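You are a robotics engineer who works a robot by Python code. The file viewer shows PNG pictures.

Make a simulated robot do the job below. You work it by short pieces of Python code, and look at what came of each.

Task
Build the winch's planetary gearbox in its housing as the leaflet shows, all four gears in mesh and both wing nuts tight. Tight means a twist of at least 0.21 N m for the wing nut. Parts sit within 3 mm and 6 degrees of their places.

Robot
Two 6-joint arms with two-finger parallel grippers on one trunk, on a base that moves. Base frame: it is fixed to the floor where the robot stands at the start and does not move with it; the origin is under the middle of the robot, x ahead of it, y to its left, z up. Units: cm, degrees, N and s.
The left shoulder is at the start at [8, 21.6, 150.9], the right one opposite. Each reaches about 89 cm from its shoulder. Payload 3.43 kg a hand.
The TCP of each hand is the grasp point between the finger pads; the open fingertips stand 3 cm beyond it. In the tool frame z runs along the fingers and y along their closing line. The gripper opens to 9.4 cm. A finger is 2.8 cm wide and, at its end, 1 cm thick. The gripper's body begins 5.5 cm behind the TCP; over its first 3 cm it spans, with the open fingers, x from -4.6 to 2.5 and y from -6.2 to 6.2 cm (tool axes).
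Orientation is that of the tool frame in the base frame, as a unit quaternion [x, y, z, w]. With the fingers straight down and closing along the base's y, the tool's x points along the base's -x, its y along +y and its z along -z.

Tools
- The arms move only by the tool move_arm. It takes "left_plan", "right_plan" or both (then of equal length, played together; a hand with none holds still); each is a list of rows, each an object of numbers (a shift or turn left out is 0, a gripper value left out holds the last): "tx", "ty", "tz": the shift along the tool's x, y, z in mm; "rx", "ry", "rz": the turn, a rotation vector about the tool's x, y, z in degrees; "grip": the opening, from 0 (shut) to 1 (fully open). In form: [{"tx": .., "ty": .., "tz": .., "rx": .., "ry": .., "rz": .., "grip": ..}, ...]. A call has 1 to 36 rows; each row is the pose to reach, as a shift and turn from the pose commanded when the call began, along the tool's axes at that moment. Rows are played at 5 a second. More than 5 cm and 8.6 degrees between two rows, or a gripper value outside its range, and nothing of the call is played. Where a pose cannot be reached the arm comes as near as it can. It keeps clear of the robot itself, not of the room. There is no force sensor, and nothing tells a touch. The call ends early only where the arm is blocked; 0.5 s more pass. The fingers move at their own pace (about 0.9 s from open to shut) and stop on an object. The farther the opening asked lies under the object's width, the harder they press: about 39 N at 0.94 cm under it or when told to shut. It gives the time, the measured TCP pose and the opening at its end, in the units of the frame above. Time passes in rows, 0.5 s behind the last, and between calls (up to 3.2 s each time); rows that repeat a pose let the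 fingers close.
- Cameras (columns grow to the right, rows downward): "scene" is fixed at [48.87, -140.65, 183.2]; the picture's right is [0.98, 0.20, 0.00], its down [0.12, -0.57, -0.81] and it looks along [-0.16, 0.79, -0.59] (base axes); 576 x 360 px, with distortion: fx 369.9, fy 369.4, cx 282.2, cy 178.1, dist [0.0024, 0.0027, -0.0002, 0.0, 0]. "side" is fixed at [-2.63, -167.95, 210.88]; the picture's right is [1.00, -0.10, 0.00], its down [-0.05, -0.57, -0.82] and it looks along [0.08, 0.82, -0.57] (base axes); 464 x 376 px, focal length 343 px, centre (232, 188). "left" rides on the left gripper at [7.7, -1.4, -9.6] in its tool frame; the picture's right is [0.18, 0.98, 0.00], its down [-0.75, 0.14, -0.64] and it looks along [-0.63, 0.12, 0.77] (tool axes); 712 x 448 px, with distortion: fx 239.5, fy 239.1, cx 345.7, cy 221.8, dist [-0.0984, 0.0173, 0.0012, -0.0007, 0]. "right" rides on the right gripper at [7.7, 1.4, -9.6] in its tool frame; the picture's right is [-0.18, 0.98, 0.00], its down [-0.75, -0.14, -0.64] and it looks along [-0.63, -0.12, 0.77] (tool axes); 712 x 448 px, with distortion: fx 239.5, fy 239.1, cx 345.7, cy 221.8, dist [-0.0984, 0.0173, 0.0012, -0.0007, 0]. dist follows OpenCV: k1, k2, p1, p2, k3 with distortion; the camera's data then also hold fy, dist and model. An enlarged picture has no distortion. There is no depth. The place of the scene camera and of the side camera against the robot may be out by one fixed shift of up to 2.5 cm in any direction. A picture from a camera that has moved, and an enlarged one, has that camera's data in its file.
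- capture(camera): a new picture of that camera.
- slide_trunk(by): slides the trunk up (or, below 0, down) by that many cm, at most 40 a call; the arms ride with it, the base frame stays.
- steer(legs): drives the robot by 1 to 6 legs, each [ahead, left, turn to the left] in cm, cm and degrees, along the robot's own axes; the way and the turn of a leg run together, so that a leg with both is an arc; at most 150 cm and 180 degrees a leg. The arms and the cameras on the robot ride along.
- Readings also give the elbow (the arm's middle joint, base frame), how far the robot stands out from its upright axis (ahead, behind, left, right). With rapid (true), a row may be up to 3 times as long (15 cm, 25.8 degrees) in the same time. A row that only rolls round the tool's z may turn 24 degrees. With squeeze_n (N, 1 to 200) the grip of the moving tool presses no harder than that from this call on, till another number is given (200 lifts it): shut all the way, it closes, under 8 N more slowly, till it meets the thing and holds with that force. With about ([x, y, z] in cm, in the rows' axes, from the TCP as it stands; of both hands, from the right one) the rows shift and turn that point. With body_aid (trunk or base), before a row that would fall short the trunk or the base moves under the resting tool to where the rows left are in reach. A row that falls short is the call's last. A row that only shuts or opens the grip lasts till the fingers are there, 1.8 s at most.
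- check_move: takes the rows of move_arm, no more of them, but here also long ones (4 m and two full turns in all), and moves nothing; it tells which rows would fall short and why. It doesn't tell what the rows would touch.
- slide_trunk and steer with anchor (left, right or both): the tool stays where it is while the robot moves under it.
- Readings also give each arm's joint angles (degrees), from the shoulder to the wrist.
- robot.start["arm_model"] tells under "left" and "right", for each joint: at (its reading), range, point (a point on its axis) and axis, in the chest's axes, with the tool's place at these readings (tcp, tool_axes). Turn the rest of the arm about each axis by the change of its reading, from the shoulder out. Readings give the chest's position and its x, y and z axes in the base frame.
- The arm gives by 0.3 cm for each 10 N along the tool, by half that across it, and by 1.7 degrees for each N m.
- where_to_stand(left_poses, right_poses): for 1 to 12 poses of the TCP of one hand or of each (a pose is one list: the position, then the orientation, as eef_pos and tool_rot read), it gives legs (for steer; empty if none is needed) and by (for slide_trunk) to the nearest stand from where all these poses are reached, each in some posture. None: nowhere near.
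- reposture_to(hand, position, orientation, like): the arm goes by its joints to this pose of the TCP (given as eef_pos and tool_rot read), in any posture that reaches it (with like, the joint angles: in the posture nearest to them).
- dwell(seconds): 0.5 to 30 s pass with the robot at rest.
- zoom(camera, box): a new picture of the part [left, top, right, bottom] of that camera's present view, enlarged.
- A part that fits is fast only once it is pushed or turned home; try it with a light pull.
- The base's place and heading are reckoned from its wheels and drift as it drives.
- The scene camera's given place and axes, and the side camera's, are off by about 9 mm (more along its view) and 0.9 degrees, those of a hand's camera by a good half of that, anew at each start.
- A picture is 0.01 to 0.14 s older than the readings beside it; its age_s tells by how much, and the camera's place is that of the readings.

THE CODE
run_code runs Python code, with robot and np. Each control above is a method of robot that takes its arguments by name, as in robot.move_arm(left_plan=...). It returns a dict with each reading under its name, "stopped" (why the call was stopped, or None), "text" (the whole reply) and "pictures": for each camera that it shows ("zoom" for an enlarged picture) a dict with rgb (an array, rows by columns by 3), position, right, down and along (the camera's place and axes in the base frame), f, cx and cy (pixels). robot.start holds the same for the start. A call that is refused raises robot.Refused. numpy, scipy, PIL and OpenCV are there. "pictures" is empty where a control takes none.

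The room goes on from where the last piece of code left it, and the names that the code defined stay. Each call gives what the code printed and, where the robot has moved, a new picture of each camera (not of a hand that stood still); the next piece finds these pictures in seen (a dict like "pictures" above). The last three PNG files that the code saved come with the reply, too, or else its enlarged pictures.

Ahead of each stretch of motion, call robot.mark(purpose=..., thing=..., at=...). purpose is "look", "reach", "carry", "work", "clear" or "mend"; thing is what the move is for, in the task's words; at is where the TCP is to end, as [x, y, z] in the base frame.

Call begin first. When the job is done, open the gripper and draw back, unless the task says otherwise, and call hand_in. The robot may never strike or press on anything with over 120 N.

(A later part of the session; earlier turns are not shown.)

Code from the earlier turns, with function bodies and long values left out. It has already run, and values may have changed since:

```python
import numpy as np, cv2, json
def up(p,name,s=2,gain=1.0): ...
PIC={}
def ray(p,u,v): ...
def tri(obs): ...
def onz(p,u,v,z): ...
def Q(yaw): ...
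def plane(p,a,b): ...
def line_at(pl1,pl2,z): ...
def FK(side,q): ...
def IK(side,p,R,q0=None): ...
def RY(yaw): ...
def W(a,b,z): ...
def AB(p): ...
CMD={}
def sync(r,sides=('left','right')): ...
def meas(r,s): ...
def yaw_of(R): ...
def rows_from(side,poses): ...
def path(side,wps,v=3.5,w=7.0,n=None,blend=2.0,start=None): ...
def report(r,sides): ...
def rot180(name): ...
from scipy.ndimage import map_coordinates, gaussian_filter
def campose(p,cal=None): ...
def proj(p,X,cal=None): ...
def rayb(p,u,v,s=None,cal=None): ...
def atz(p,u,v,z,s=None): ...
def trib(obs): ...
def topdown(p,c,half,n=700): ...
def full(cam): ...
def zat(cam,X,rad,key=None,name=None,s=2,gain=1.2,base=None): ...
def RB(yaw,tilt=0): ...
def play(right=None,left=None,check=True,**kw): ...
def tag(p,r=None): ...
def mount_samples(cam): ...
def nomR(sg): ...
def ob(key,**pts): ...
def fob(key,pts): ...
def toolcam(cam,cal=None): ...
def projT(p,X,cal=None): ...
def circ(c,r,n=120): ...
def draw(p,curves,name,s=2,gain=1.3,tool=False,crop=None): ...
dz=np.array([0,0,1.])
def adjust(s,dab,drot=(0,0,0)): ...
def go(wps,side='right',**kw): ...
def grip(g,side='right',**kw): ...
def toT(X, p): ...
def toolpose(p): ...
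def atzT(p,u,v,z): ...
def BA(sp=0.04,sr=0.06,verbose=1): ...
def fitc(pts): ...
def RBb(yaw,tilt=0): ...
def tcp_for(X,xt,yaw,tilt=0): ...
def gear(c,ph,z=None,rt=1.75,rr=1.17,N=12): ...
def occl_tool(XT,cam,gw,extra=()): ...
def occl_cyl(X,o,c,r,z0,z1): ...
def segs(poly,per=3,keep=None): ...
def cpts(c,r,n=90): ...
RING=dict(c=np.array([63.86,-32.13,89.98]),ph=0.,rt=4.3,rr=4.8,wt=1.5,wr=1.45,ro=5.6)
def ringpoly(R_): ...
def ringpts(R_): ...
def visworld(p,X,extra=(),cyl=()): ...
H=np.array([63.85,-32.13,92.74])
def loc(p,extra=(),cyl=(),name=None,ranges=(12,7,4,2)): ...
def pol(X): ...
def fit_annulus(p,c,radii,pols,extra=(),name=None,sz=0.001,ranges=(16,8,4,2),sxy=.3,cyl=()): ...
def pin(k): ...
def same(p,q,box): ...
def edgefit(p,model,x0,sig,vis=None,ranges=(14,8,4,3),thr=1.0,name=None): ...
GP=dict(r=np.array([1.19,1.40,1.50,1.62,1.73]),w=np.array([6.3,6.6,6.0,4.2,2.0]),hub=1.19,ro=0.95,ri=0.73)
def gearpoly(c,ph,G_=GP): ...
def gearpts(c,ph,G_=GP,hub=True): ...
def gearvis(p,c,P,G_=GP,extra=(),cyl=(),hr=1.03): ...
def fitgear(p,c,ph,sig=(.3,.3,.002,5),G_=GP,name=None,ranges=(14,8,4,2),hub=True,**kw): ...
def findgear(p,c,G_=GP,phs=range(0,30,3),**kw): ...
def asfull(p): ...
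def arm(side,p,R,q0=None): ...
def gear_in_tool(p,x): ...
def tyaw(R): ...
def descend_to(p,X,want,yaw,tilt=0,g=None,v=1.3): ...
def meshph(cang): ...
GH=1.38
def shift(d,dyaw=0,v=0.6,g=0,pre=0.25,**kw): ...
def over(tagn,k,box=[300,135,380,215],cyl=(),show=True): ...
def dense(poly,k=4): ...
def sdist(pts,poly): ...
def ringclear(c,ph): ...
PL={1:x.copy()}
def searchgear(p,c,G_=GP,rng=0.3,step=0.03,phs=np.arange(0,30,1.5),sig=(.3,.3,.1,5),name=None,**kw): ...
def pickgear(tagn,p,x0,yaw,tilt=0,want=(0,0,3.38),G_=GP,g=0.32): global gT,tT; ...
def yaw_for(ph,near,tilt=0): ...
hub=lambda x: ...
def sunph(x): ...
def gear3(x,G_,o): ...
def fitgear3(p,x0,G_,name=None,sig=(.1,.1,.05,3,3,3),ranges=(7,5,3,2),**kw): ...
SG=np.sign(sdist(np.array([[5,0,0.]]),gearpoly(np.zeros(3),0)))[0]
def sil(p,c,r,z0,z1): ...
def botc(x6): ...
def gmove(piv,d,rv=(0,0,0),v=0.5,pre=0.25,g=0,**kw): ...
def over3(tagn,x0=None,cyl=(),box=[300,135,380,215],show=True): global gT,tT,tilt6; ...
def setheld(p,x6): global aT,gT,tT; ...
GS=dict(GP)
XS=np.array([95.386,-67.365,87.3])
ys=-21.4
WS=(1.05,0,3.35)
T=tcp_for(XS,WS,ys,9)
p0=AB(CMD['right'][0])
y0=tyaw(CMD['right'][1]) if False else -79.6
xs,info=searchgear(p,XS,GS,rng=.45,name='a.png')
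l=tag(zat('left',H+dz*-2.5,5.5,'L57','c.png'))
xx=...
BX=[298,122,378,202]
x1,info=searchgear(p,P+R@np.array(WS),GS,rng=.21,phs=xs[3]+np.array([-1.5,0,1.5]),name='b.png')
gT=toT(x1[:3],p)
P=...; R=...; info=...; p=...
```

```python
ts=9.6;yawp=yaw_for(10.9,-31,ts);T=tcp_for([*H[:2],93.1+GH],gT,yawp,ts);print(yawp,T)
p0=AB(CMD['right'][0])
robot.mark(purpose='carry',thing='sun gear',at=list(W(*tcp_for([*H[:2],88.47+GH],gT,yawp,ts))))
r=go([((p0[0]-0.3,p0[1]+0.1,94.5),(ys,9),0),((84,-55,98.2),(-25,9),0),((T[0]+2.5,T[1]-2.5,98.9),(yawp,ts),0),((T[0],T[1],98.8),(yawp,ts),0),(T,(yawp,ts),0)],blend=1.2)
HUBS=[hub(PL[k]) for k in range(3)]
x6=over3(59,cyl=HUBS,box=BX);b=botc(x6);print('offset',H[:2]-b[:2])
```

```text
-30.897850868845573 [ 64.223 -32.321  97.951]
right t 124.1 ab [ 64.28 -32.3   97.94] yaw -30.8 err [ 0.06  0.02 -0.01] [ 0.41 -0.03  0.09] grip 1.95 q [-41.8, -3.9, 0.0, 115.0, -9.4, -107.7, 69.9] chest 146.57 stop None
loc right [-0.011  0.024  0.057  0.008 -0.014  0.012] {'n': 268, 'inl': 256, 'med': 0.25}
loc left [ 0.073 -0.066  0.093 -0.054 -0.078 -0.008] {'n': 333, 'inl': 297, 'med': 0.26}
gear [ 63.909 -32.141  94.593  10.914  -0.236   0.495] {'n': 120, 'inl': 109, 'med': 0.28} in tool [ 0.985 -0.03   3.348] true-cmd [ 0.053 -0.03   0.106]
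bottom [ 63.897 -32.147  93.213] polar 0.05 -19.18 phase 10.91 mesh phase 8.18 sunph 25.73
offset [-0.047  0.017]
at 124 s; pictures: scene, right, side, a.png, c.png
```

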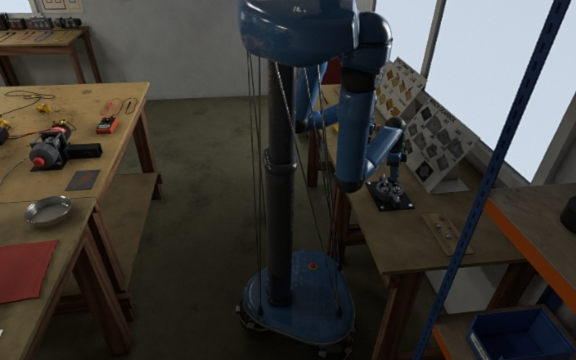

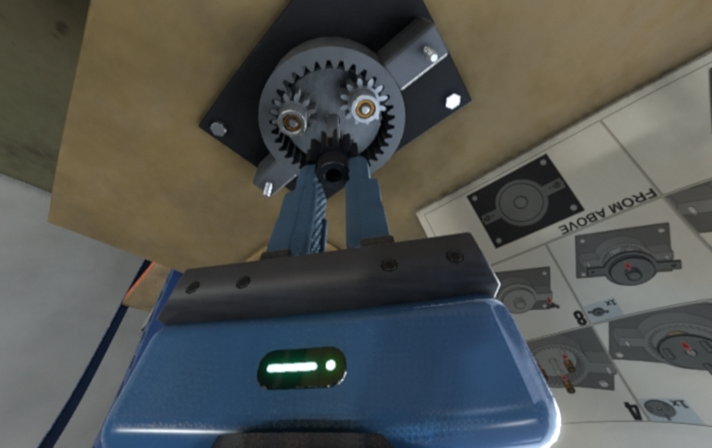

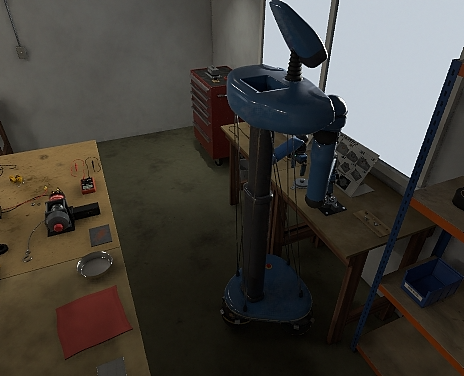

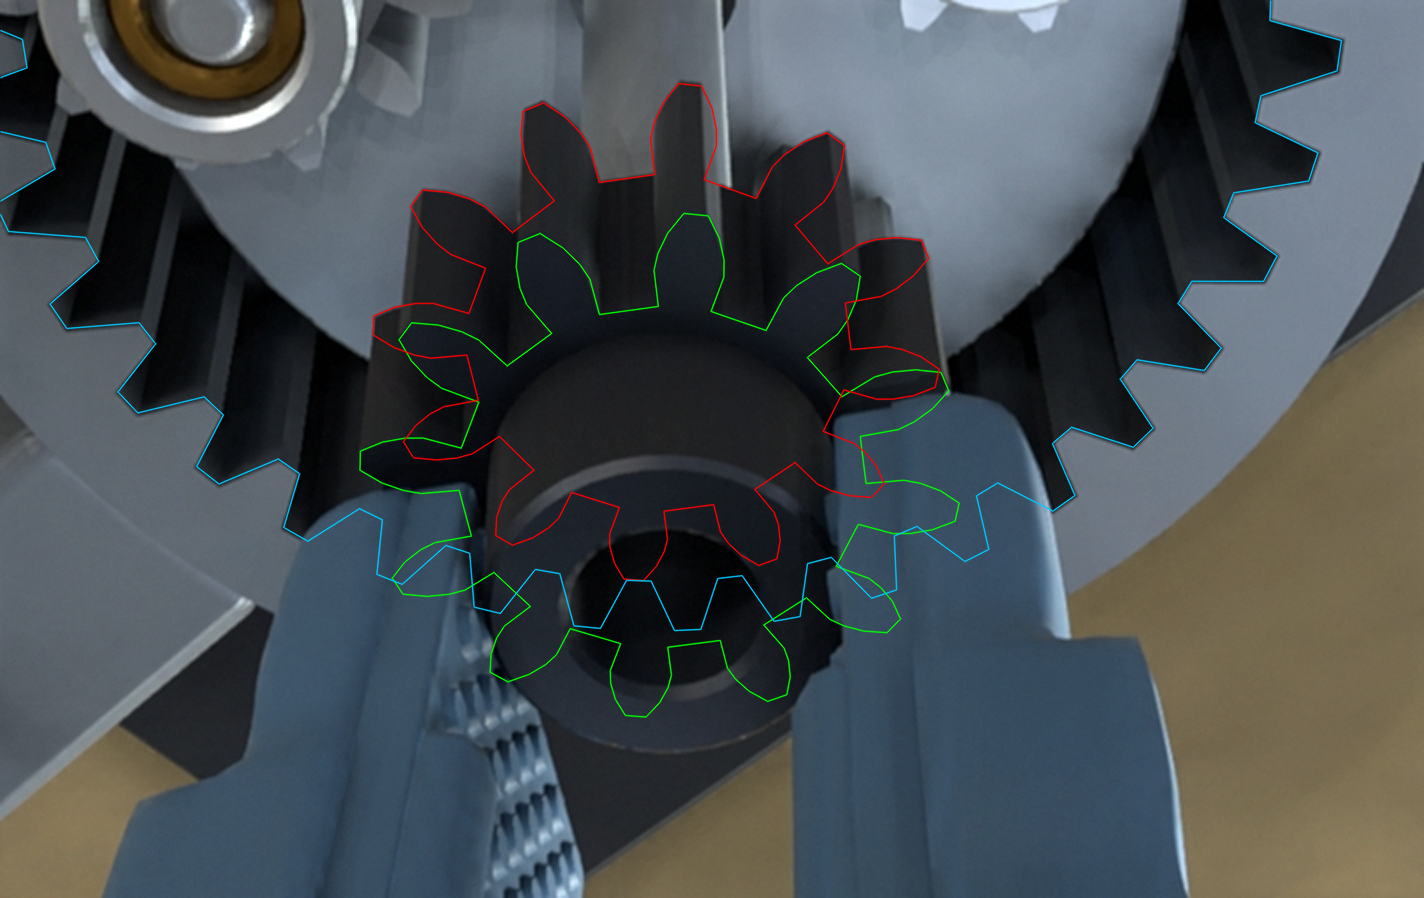

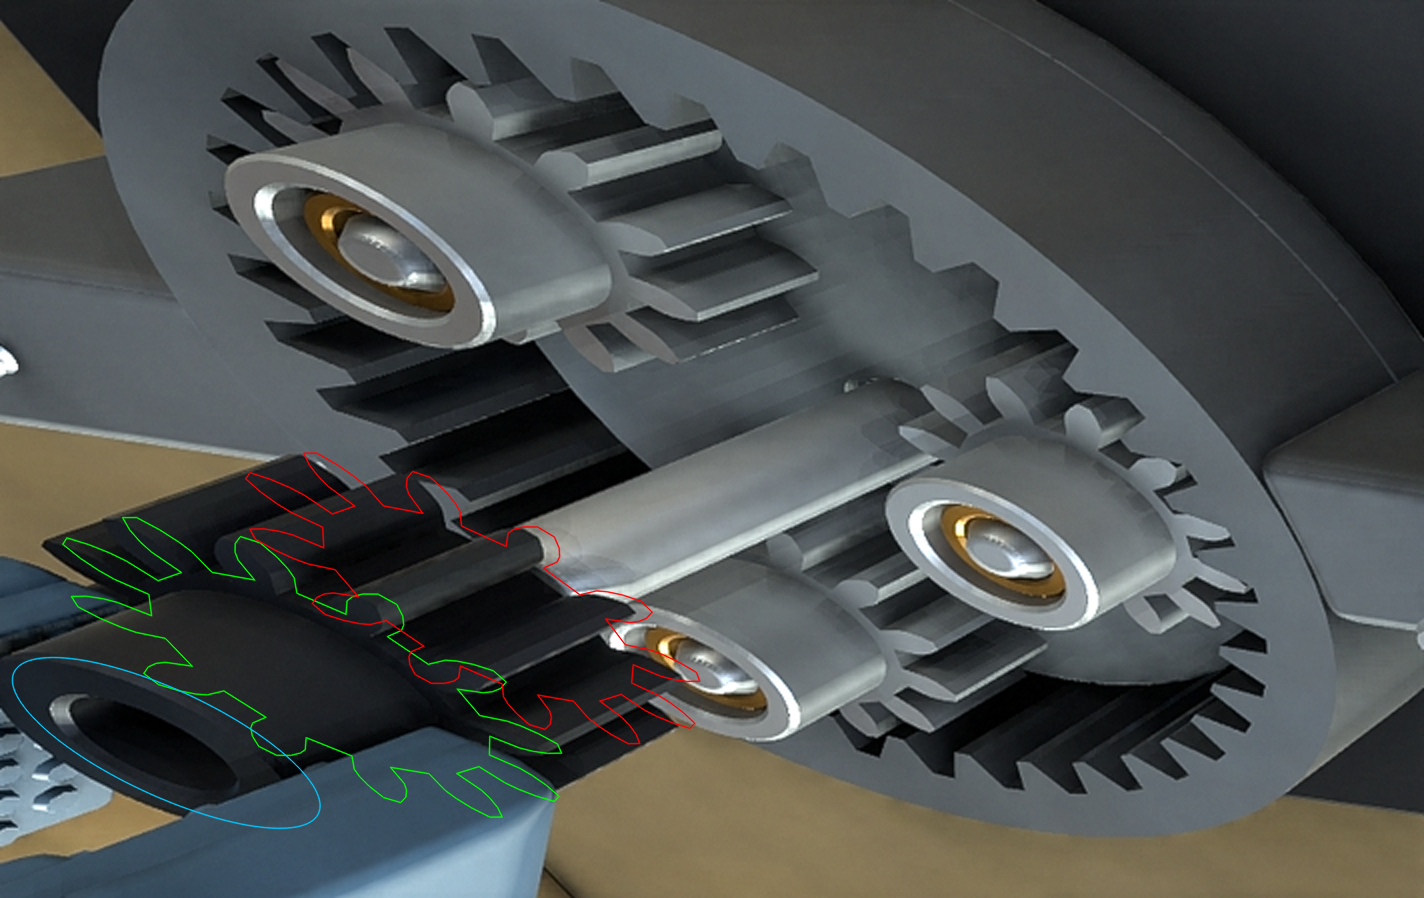

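```python
def gvis3(p,x,G_,**kw):
    o,_=campose(p);P,T,L=gear3(x,G_,o);v=gearvis(p,x[:3],P,G_,**kw);bot=L[:,2]<-1
    poly=gearpoly(np.zeros(3),x[3],G_);d=(o-P[bot]);d/=d[:,2:];ok=np.ones(bot.sum(),bool)
    for h in np.linspace(.1,GH,10): ok&=sdist(L[bot]+d*h,poly)*SG>0.005
    v[bot]&=ok;return v
def along(p,x6,dz_):
    o,_=campose(p);y=x6.copy();y[:3]+=(o-x6[:3])*dz_/(o[2]-x6[2]);return y
l=PIC['L59'];pr=PIC['R59_g']
G=np.log(gaussian_filter(l['rgb'].astype(np.float32).mean(2),1.2)+12)*60;gy,gx=np.gradient(G)
for d_ in np.arange(-.05,.3,.025):
    y=along(pr,x6,d_);P,T,L=gear3(y,GS,None);v=gvis3(l,y,GS);uv=proj(l,P[v]);t=proj(l,P[v]+.005*T[v])-uv;t/=np.linalg.norm(t,axis=1)[:,None]
    sx=map_coordinates(gx,[uv[:,1],uv[:,0]],order=1);sy=map_coordinates(gy,[uv[:,1],uv[:,0]],order=1);print(round(d_,3),np.minimum(np.abs(sx*t[:,1]-sy*t[:,0]),4).mean().round(2),botc(y))
y=along(pr,x6,.075);y,info=fitgear3(l,y,GS,name='c.png',sig=(.03,.03,.03,1,1,1),ranges=(6,4,3,2));print(y,info,botc(y))
print(H,RING['c'])
```

```text
-0.05 1.44 [ 63.924 -32.171  93.163]
-0.025 1.48 [ 63.911 -32.159  93.188]
0.0 1.59 [ 63.897 -32.147  93.213]
0.025 1.66 [ 63.884 -32.134  93.238]
0.05 1.7 [ 63.871 -32.122  93.263]
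0.075 1.64 [ 63.858 -32.11   93.288]
0.1 1.73 [ 63.845 -32.098  93.313]
0.125 2.1 [ 63.832 -32.086  93.338]
0.15 2.47 [ 63.819 -32.074  93.363]
0.175 2.64 [ 63.806 -32.062  93.388]
0.2 2.55 [ 63.793 -32.05   93.413]
0.225 2.08 [ 63.78  -32.038  93.438]
0.25 1.66 [ 63.767 -32.026  93.463]
0.275 1.48 [ 63.754 -32.014  93.488]
[ 63.865 -32.141  94.72   11.287   0.234   0.137] {'n': 154, 'inl': 145, 'med': 0.26} [ 63.862 -32.135  93.34 ]
[ 63.85 -32.13  92.74] [ 63.85  -32.135  89.94 ]
at 124 s; pictures: c.png
```

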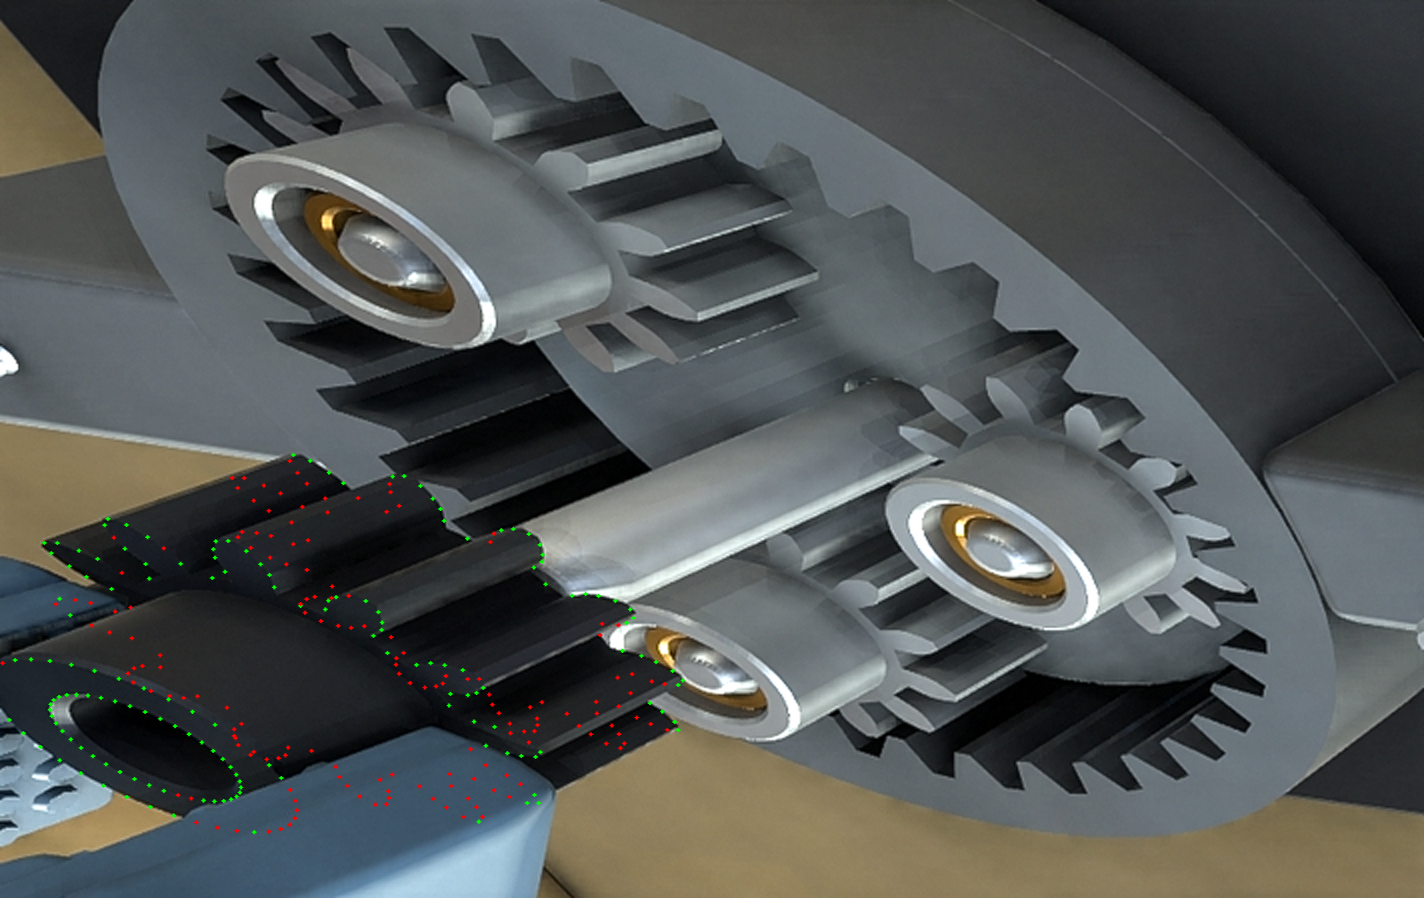

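```python
x6=along(pr,x6,.16);setheld(pr,x6);b=botc(x6)
gmove(b,[0.0,-0.04,91.7-b[2]],rv=(0.1,-0.2,0),pre=0.15,v=0.6)
x6=over3(60,cyl=HUBS,box=BX,show=False);b=botc(x6);print('offset',H[:2]-b[:2])
if b[2]<91.9:
    gmove(b,[*np.clip((H[:2]-b[:2])*.5,-.04,.04),90.08-b[2]],pre=0.5,v=0.6)
    x6=over3(61,cyl=HUBS,box=BX);b=botc(x6);print('offset',H[:2]-b[:2])
```

```text
[ 1.069 -0.006  3.172] [-0.735  0.666  0.127] [-0.169  0.015 -0.985]
right t 125.4 ab [ 64.3  -32.47  96.48] yaw -30.8 err [ 0.1 -0.1  0.2] [0.25 0.13 0.09] grip 1.95 q [-41.6, -4.6, 0.0, 112.7, -9.3, -104.7, 70.3] chest 146.57 stop None
loc right [-0.075 -0.011  0.08   0.011 -0.014 -0.002] {'n': 252, 'inl': 240, 'med': 0.25}
loc left [ 0.089 -0.073  0.09  -0.047 -0.079 -0.01 ] {'n': 334, 'inl': 289, 'med': 0.28}
gear [ 63.867 -32.163  93.07   11.206  -0.288   0.056] {'n': 125, 'inl': 100, 'med': 0.48} in tool [ 1.04  -0.004  3.209] true-cmd [ 0.081 -0.067  0.127]
bottom [ 63.866 -32.17   91.69 ] polar 0.043 -68.21 phase 11.21 mesh phase 16.24 sunph 17.37
offset [-0.016  0.04 ]
right t 126.9 ab [ 64.24 -32.4   94.7 ] yaw -30.8 err [ 0.04 -0.05  0.03] [0.25 0.13 0.09] grip 1.95 q [-41.8, -5.1, 0.0, 110.2, -9.2, -101.7, 70.9] chest 146.57 stop None
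loc right [ 0.012 -0.059  0.094  0.003 -0.002  0.023] {'n': 224, 'inl': 216, 'med': 0.25}
loc left [ 0.089 -0.079  0.098 -0.047 -0.08  -0.011] {'n': 318, 'inl': 294, 'med': 0.27}
gear [ 63.87  -32.139  91.42   11.217  -0.303  -0.082] {'n': 119, 'inl': 95, 'med': 0.48} in tool [ 1.041 -0.001  3.214] true-cmd [ 0.084 -0.067  0.092]
bottom [ 63.872 -32.146  90.04 ] polar 0.027 -37.07 phase 11.22 mesh phase 13.96 sunph 19.64
offset [-0.022  0.016]
at 127 s; pictures: scene, right, side, a.png, c.png
```

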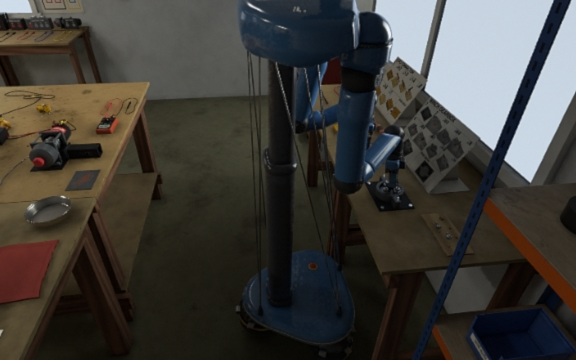

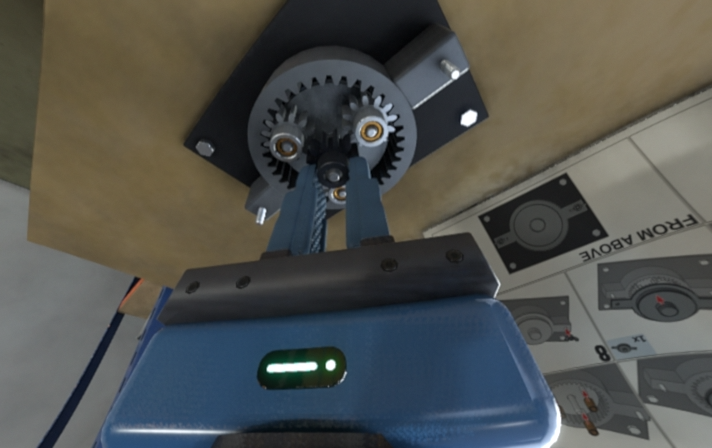

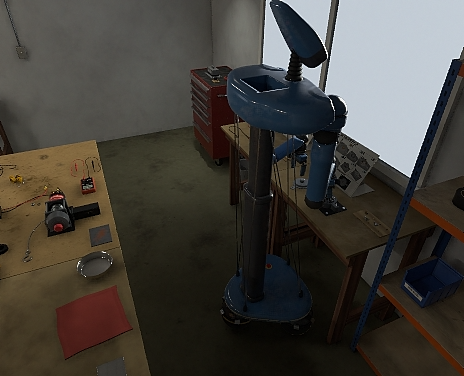

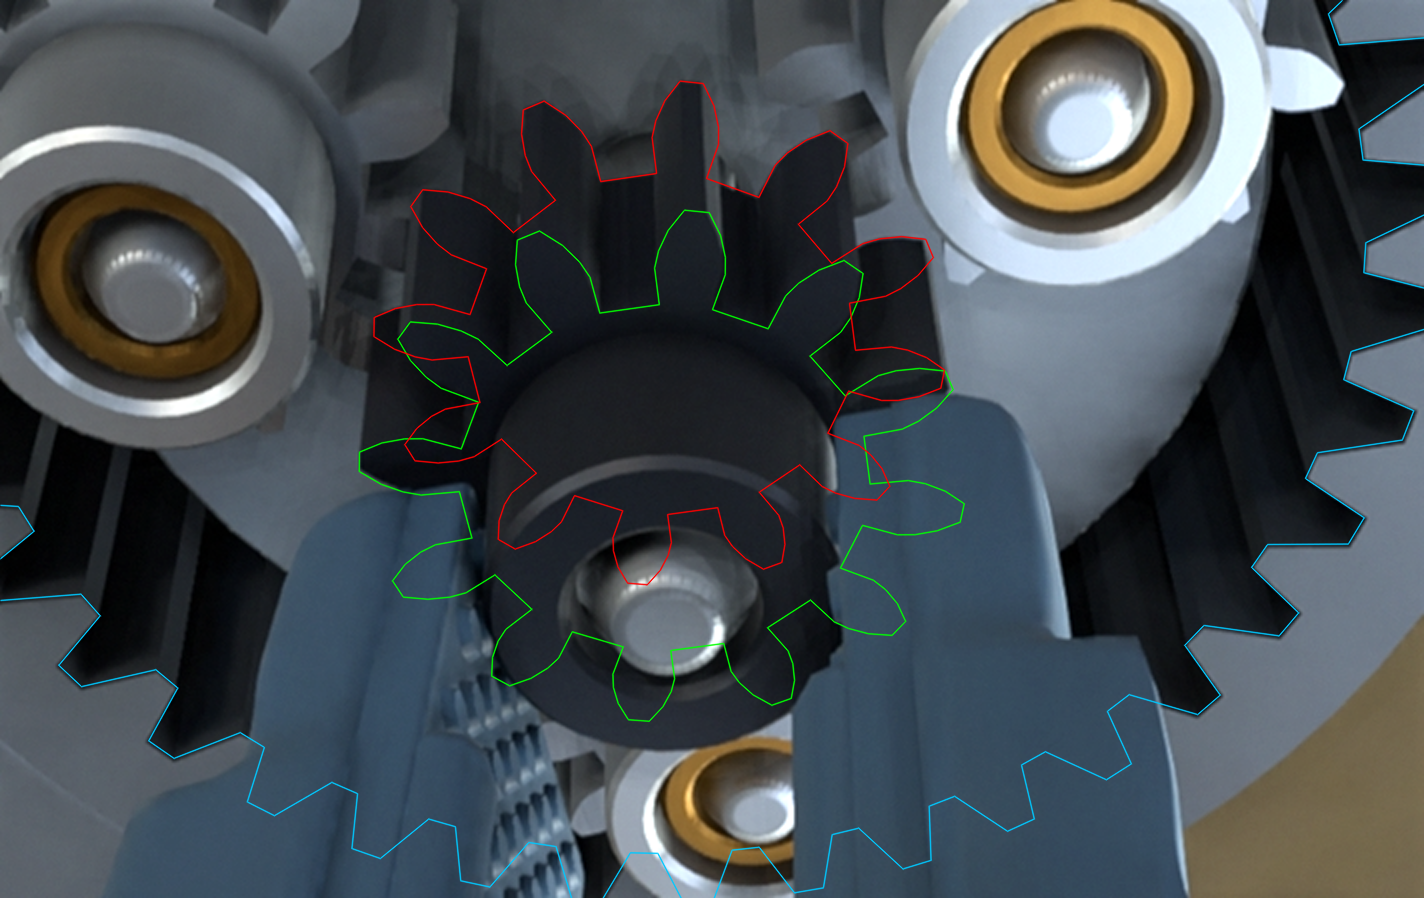

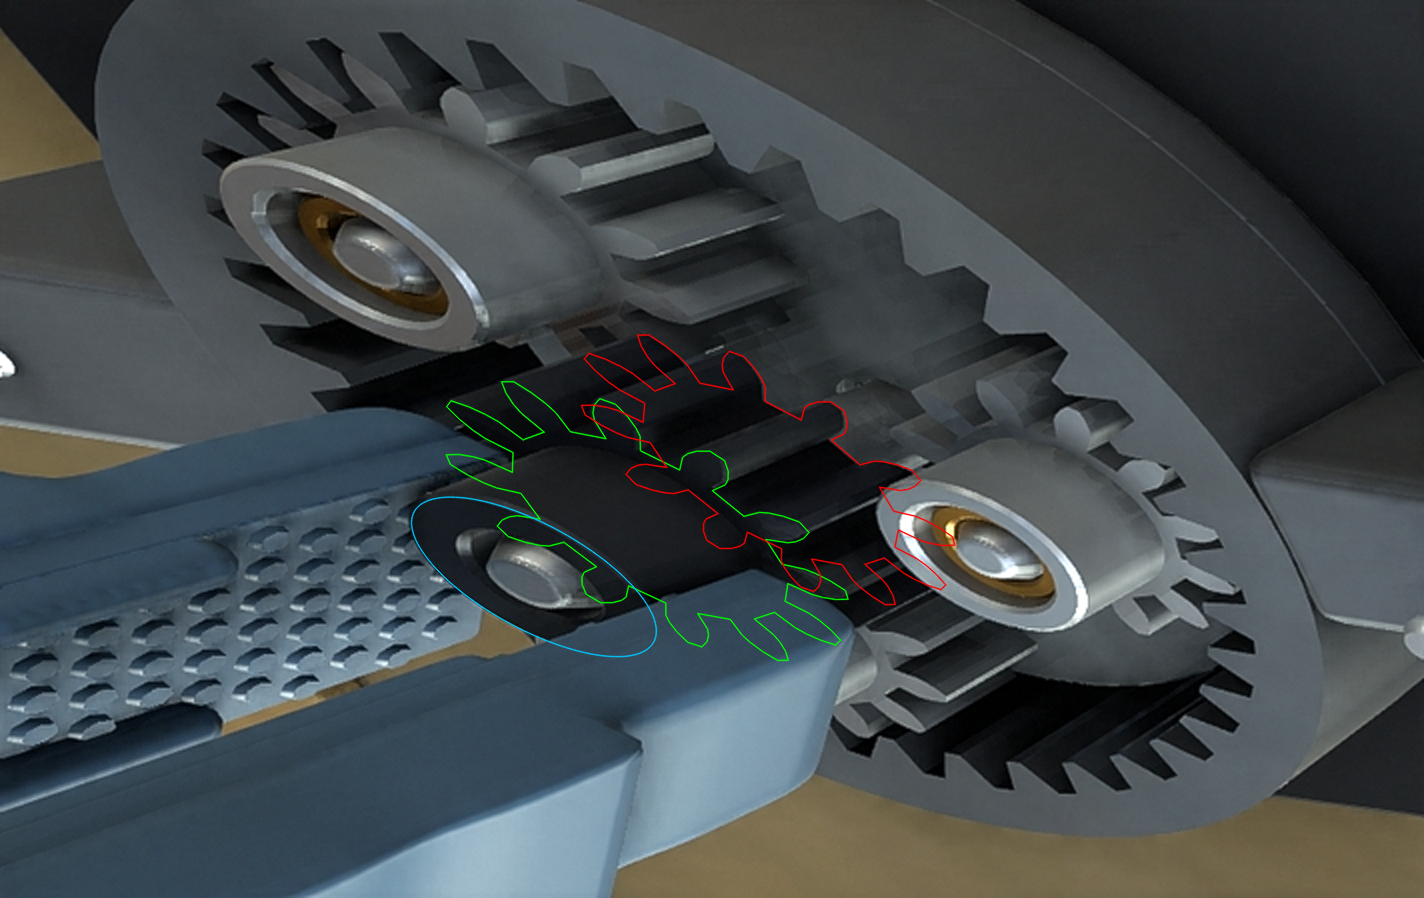

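```python
def sunclear(c,ph):
    P=dense(gearpoly(c,ph));return [round(float((sdist(P[np.hypot(*(P-PL[k][:3])[:,:2].T)<1.9],gearpoly(PL[k][:3],PL[k][3]))*SG).min()),3) for k in range(3)]
for d_ in (-1.5,-1,-.5,0,.5,1): print(d_,sunclear(b,x6[3]+d_))
gmove(b,[0,0,-0.55],rv=(0,0,-0.15),pre=0.1,v=0.35)
x6=over3(62,cyl=HUBS,box=BX,show=False);b=botc(x6);print('offset',H[:2]-b[:2])
if b[2]<89.62:
    gmove(b,[0,0,88.52-b[2]],pre=0.5,v=0.4)
    x6=over3(63,cyl=HUBS,box=BX);b=botc(x6);print('offset',H[:2]-b[:2])
```

```text
-1.5 [-0.008, 0.045, -0.006]
-1 [0.004, 0.054, 0.006]
-0.5 [0.017, 0.041, 0.019]
0 [0.029, 0.029, 0.007]
0.5 [0.041, 0.016, -0.006]
1 [0.03, 0.003, -0.018]
right t 127.9 ab [ 64.31 -32.5   94.16] yaw -31.26 err [ 0.11 -0.15  0.04] [ 0.39 -0.01 -0.21] grip 1.95 q [-41.8, -5.2, 0.0, 109.3, -9.3, -100.8, 71.5] chest 146.58 stop None
loc right [-0.052 -0.039  0.022  0.001  0.014  0.075] {'n': 219, 'inl': 207, 'med': 0.27}
loc left [ 0.082 -0.069  0.1   -0.049 -0.08  -0.017] {'n': 313, 'inl': 285, 'med': 0.28}
gear [ 63.873 -32.133  90.911  10.733  -0.404  -0.016] {'n': 117, 'inl': 97, 'med': 0.43} in tool [1.046 0.001 3.199] true-cmd [ 0.086 -0.061  0.121]
bottom [ 63.873 -32.142  89.531] polar 0.026 -28.14 phase 10.73 mesh phase 26.1 sunph 7.99
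offset [-0.023  0.012]
right t 129.4 ab [ 64.35 -32.41  93.23] yaw -31.38 err [ 0.15 -0.06  0.12] [ 0.3   0.11 -0.34] grip 1.95 q [-41.8, -5.4, 0.0, 107.7, -9.3, -99.1, 71.9] chest 146.57 stop None
loc right [-0.026 -0.016  0.025 -0.003 -0.002  0.04 ] {'n': 213, 'inl': 206, 'med': 0.24}
loc left [ 0.084 -0.095  0.096 -0.05  -0.078 -0.015] {'n': 313, 'inl': 289, 'med': 0.28}
gear [ 63.861 -32.131  89.94   10.748  -0.155   0.1  ] {'n': 94, 'inl': 80, 'med': 0.45} in tool [1.052 0.001 3.188] true-cmd [ 0.08  -0.072  0.151]
bottom [ 63.858 -32.135  88.56 ] polar 0.01 -31.94 phase 10.75 mesh phase 3.7 sunph 0.37
offset [-0.008  0.005]
at 129 s; pictures: scene, right, side, a.png, c.png
```

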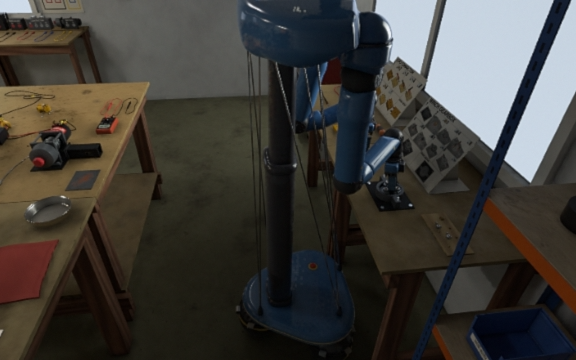

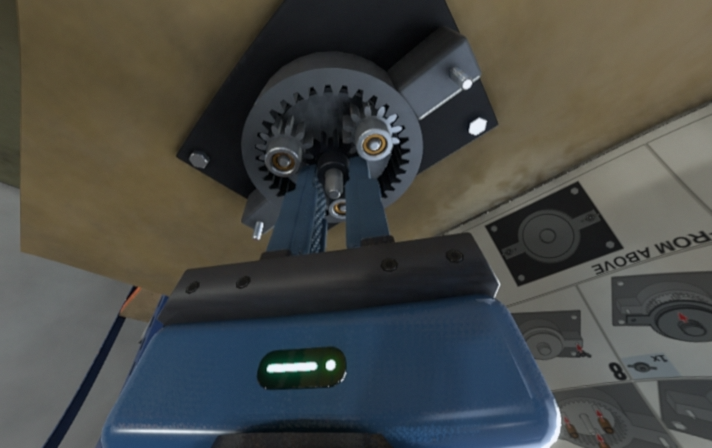

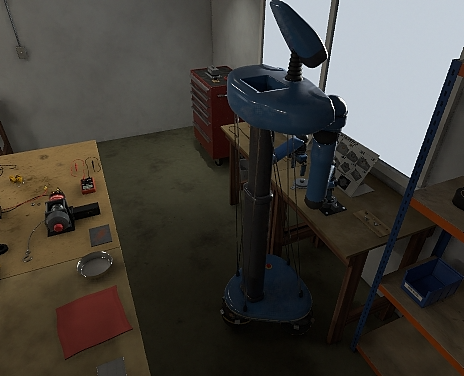

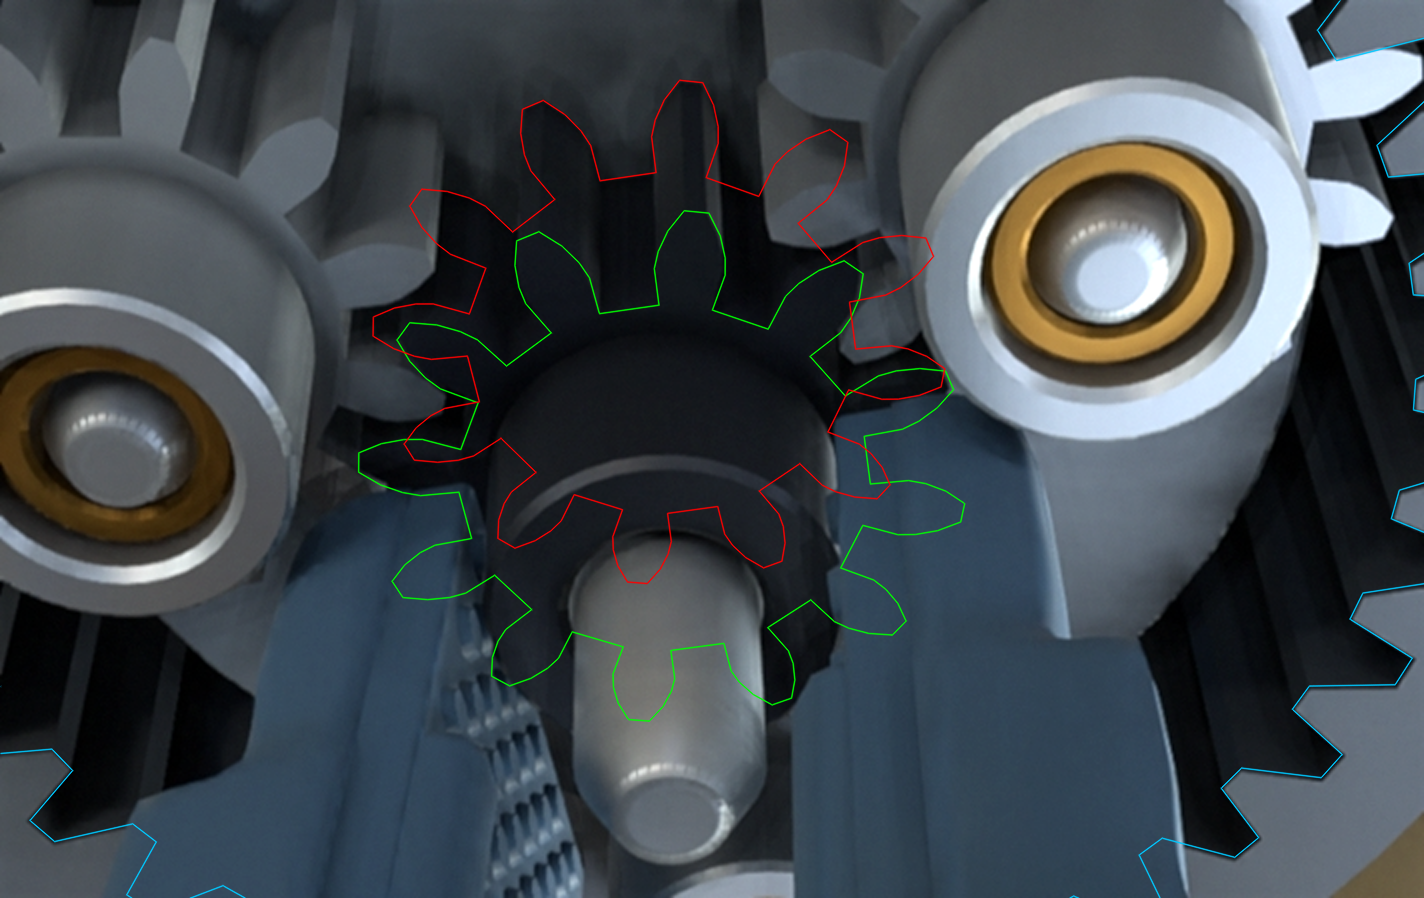

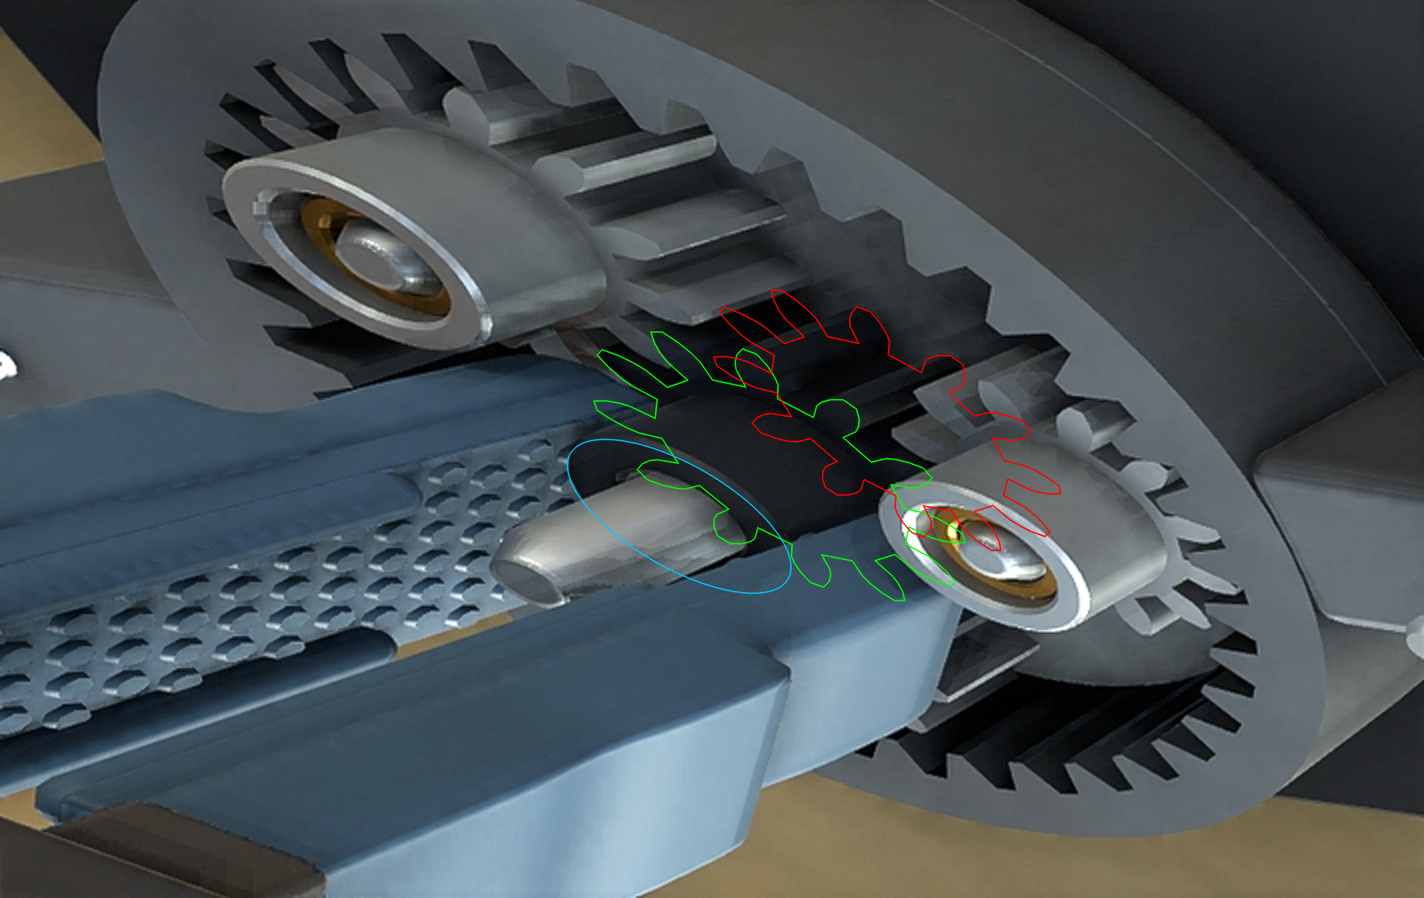

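```python
p0=AB(CMD['right'][0])
robot.mark(purpose='clear',thing='sun gear',at=list(W(p0[0],p0[1],97.5)))
grip(0.255)
q=tag(zat('right',RING['c'],6,'R64_h','a.png',gain=1.6));loc(q,cyl=HUBS)
xx,info=fitgear(q,[*H[:2],89.87],10.75,sig=(.02,.02,.1,3),ranges=(5,3,2),G_=GS);print(xx,info)
l=tag(zat('left',H+dz*-1.5,5.5,'L64'));loc(l,ranges=(16,12,7,4,2))
tag(zat('left',[61.93,-8.39,87.5],9,'L64_lid','b.png',gain=1.4))
tag(zat('left',[63.88,-23.95,90.8],1.8,'L64_stud','c.png',gain=1.4))
l=tag(zat('left',H+dz*-1.5,5.5,'L64'));loc(l,ranges=(16,12,7,4,2))
print(list(PIC))
```

```text
right t 130.8 ab [ 64.14 -32.47  93.15] yaw -31.27 err [-0.05 -0.12  0.04] [ 0.28  0.   -0.22] grip 2.43 q [-41.9, -5.4, 0.0, 107.7, -9.3, -99.1, 72.0] chest 146.58 stop None
loc right [-0.05   0.07  -0.025  0.02  -0.009  0.01 ] {'n': 226, 'inl': 216, 'med': 0.25}
[ 63.853 -32.134  89.868   9.939] {'n': 97, 'inl': 73, 'med': 0.56}
loc left [ 0.089 -0.075  0.092 -0.046 -0.067 -0.022] {'n': 300, 'inl': 266, 'med': 0.29}
loc left [ 0.089 -0.073  0.094 -0.046 -0.066 -0.021] {'n': 301, 'inl': 265, 'med': 0.28}
['sc_parts', 'sd_parts', 'L0_h', 'sc_h', 'R0_h', 'L0_lid', 'sc_floor', 'sd_floor', 'R0_floor', 'R1_w', 'R1_b', 'R1_f', 'R1_pf', 'L1_car', 'R2_w', 'R2_b', 'L2_h', 'R3_w', 'R3_b', 'L3_h', 'R3_f', 'L3_w', 'R4_w', 'R4_b', 'R5_h', 'R5_f', 'R5_s', 'R5_b', 'R5_l', 'L5_f', 'L5_h', 'L5_b', 'R6_f', 'R6_h', 'L6', 'R7_f', 'R8_f', 'R9_f', 'R9_h', 'R10_c', 'R10_p', 'R10_s', 'R11_c', 'R11_p', 'R11_s', 'R11_z', 'R12_c', 'R13_c', 'L13', 'R13_h', 'R13_lid', 'R14_c', 'L14', 'R15_c', 'R16_c', 'L16', 'R17_b', 'R17_o', 'L17', 'R17_pn', 'R18_b', 'R19_b', 'R19_h', 'L19', 'R20_b', 'R21_b', 'R22_b', 'L22', 'R23_b', 'R24_b', 'R24_h', 'L24', 'R25_b', 'R26_b', 'R27_b', 'L27', 'R28_b', 'R29_b', 'R29_h', 'L29', 'R30_b', 'R31_b',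 'sc_st', 'sd_st', 'R32_g', 'L32', 'R33_g', 'R34_g', 'R35_g', 'R35_h', 'L35', 'R36_g', 'R36_h', 'L36', 'R37_g', 'R37_h', 'L37', 'R38_g', 'R38_h', 'L38', 'R39_g', 'R39_h', 'L39', 'R40_g', 'L40', 'R41_a', 'R41_b', 'R42_g', 'R42_h', 'L42', 'R43_g', 'R43_h', 'L43', 'R44_g', 'R44_h', 'L44', 'L45', 'L45b', 'R45', 'L46', 'R46_a', 'R46_b', 'R47_g', 'R47_h', 'L47', 'R48_g', 'R48_h', 'L48', 'R49_g', 'R49_h', 'L49', 'R50_g', 'R50_h', 'L50', 'R51_g', 'R51_h', 'L51', 'R52_g', 'R52_h', 'L52', 'R53_g', 'R53_h', 'L53', 'R54_g', 'R54_h', 'L54', 'R55_g', 'R55_h', 'L55', 'L56', 'R56_h', 'R57', 'L57', 'R58_a', 'R58_b', 'R59_g', 'R59_h', 'L59', 'R60_g', 'R60_h', 'L60', 'R61_g', 'R61_h', 'L61', 'R62_g', 'R62_h', 'L62', 'R63_g', 'R63_h', 'L63', 'R64_h', 'L64', 'L64_lid', 'L64_stud']
at 131 s; pictures: scene, right, side, a.png, b.png, c.png
```

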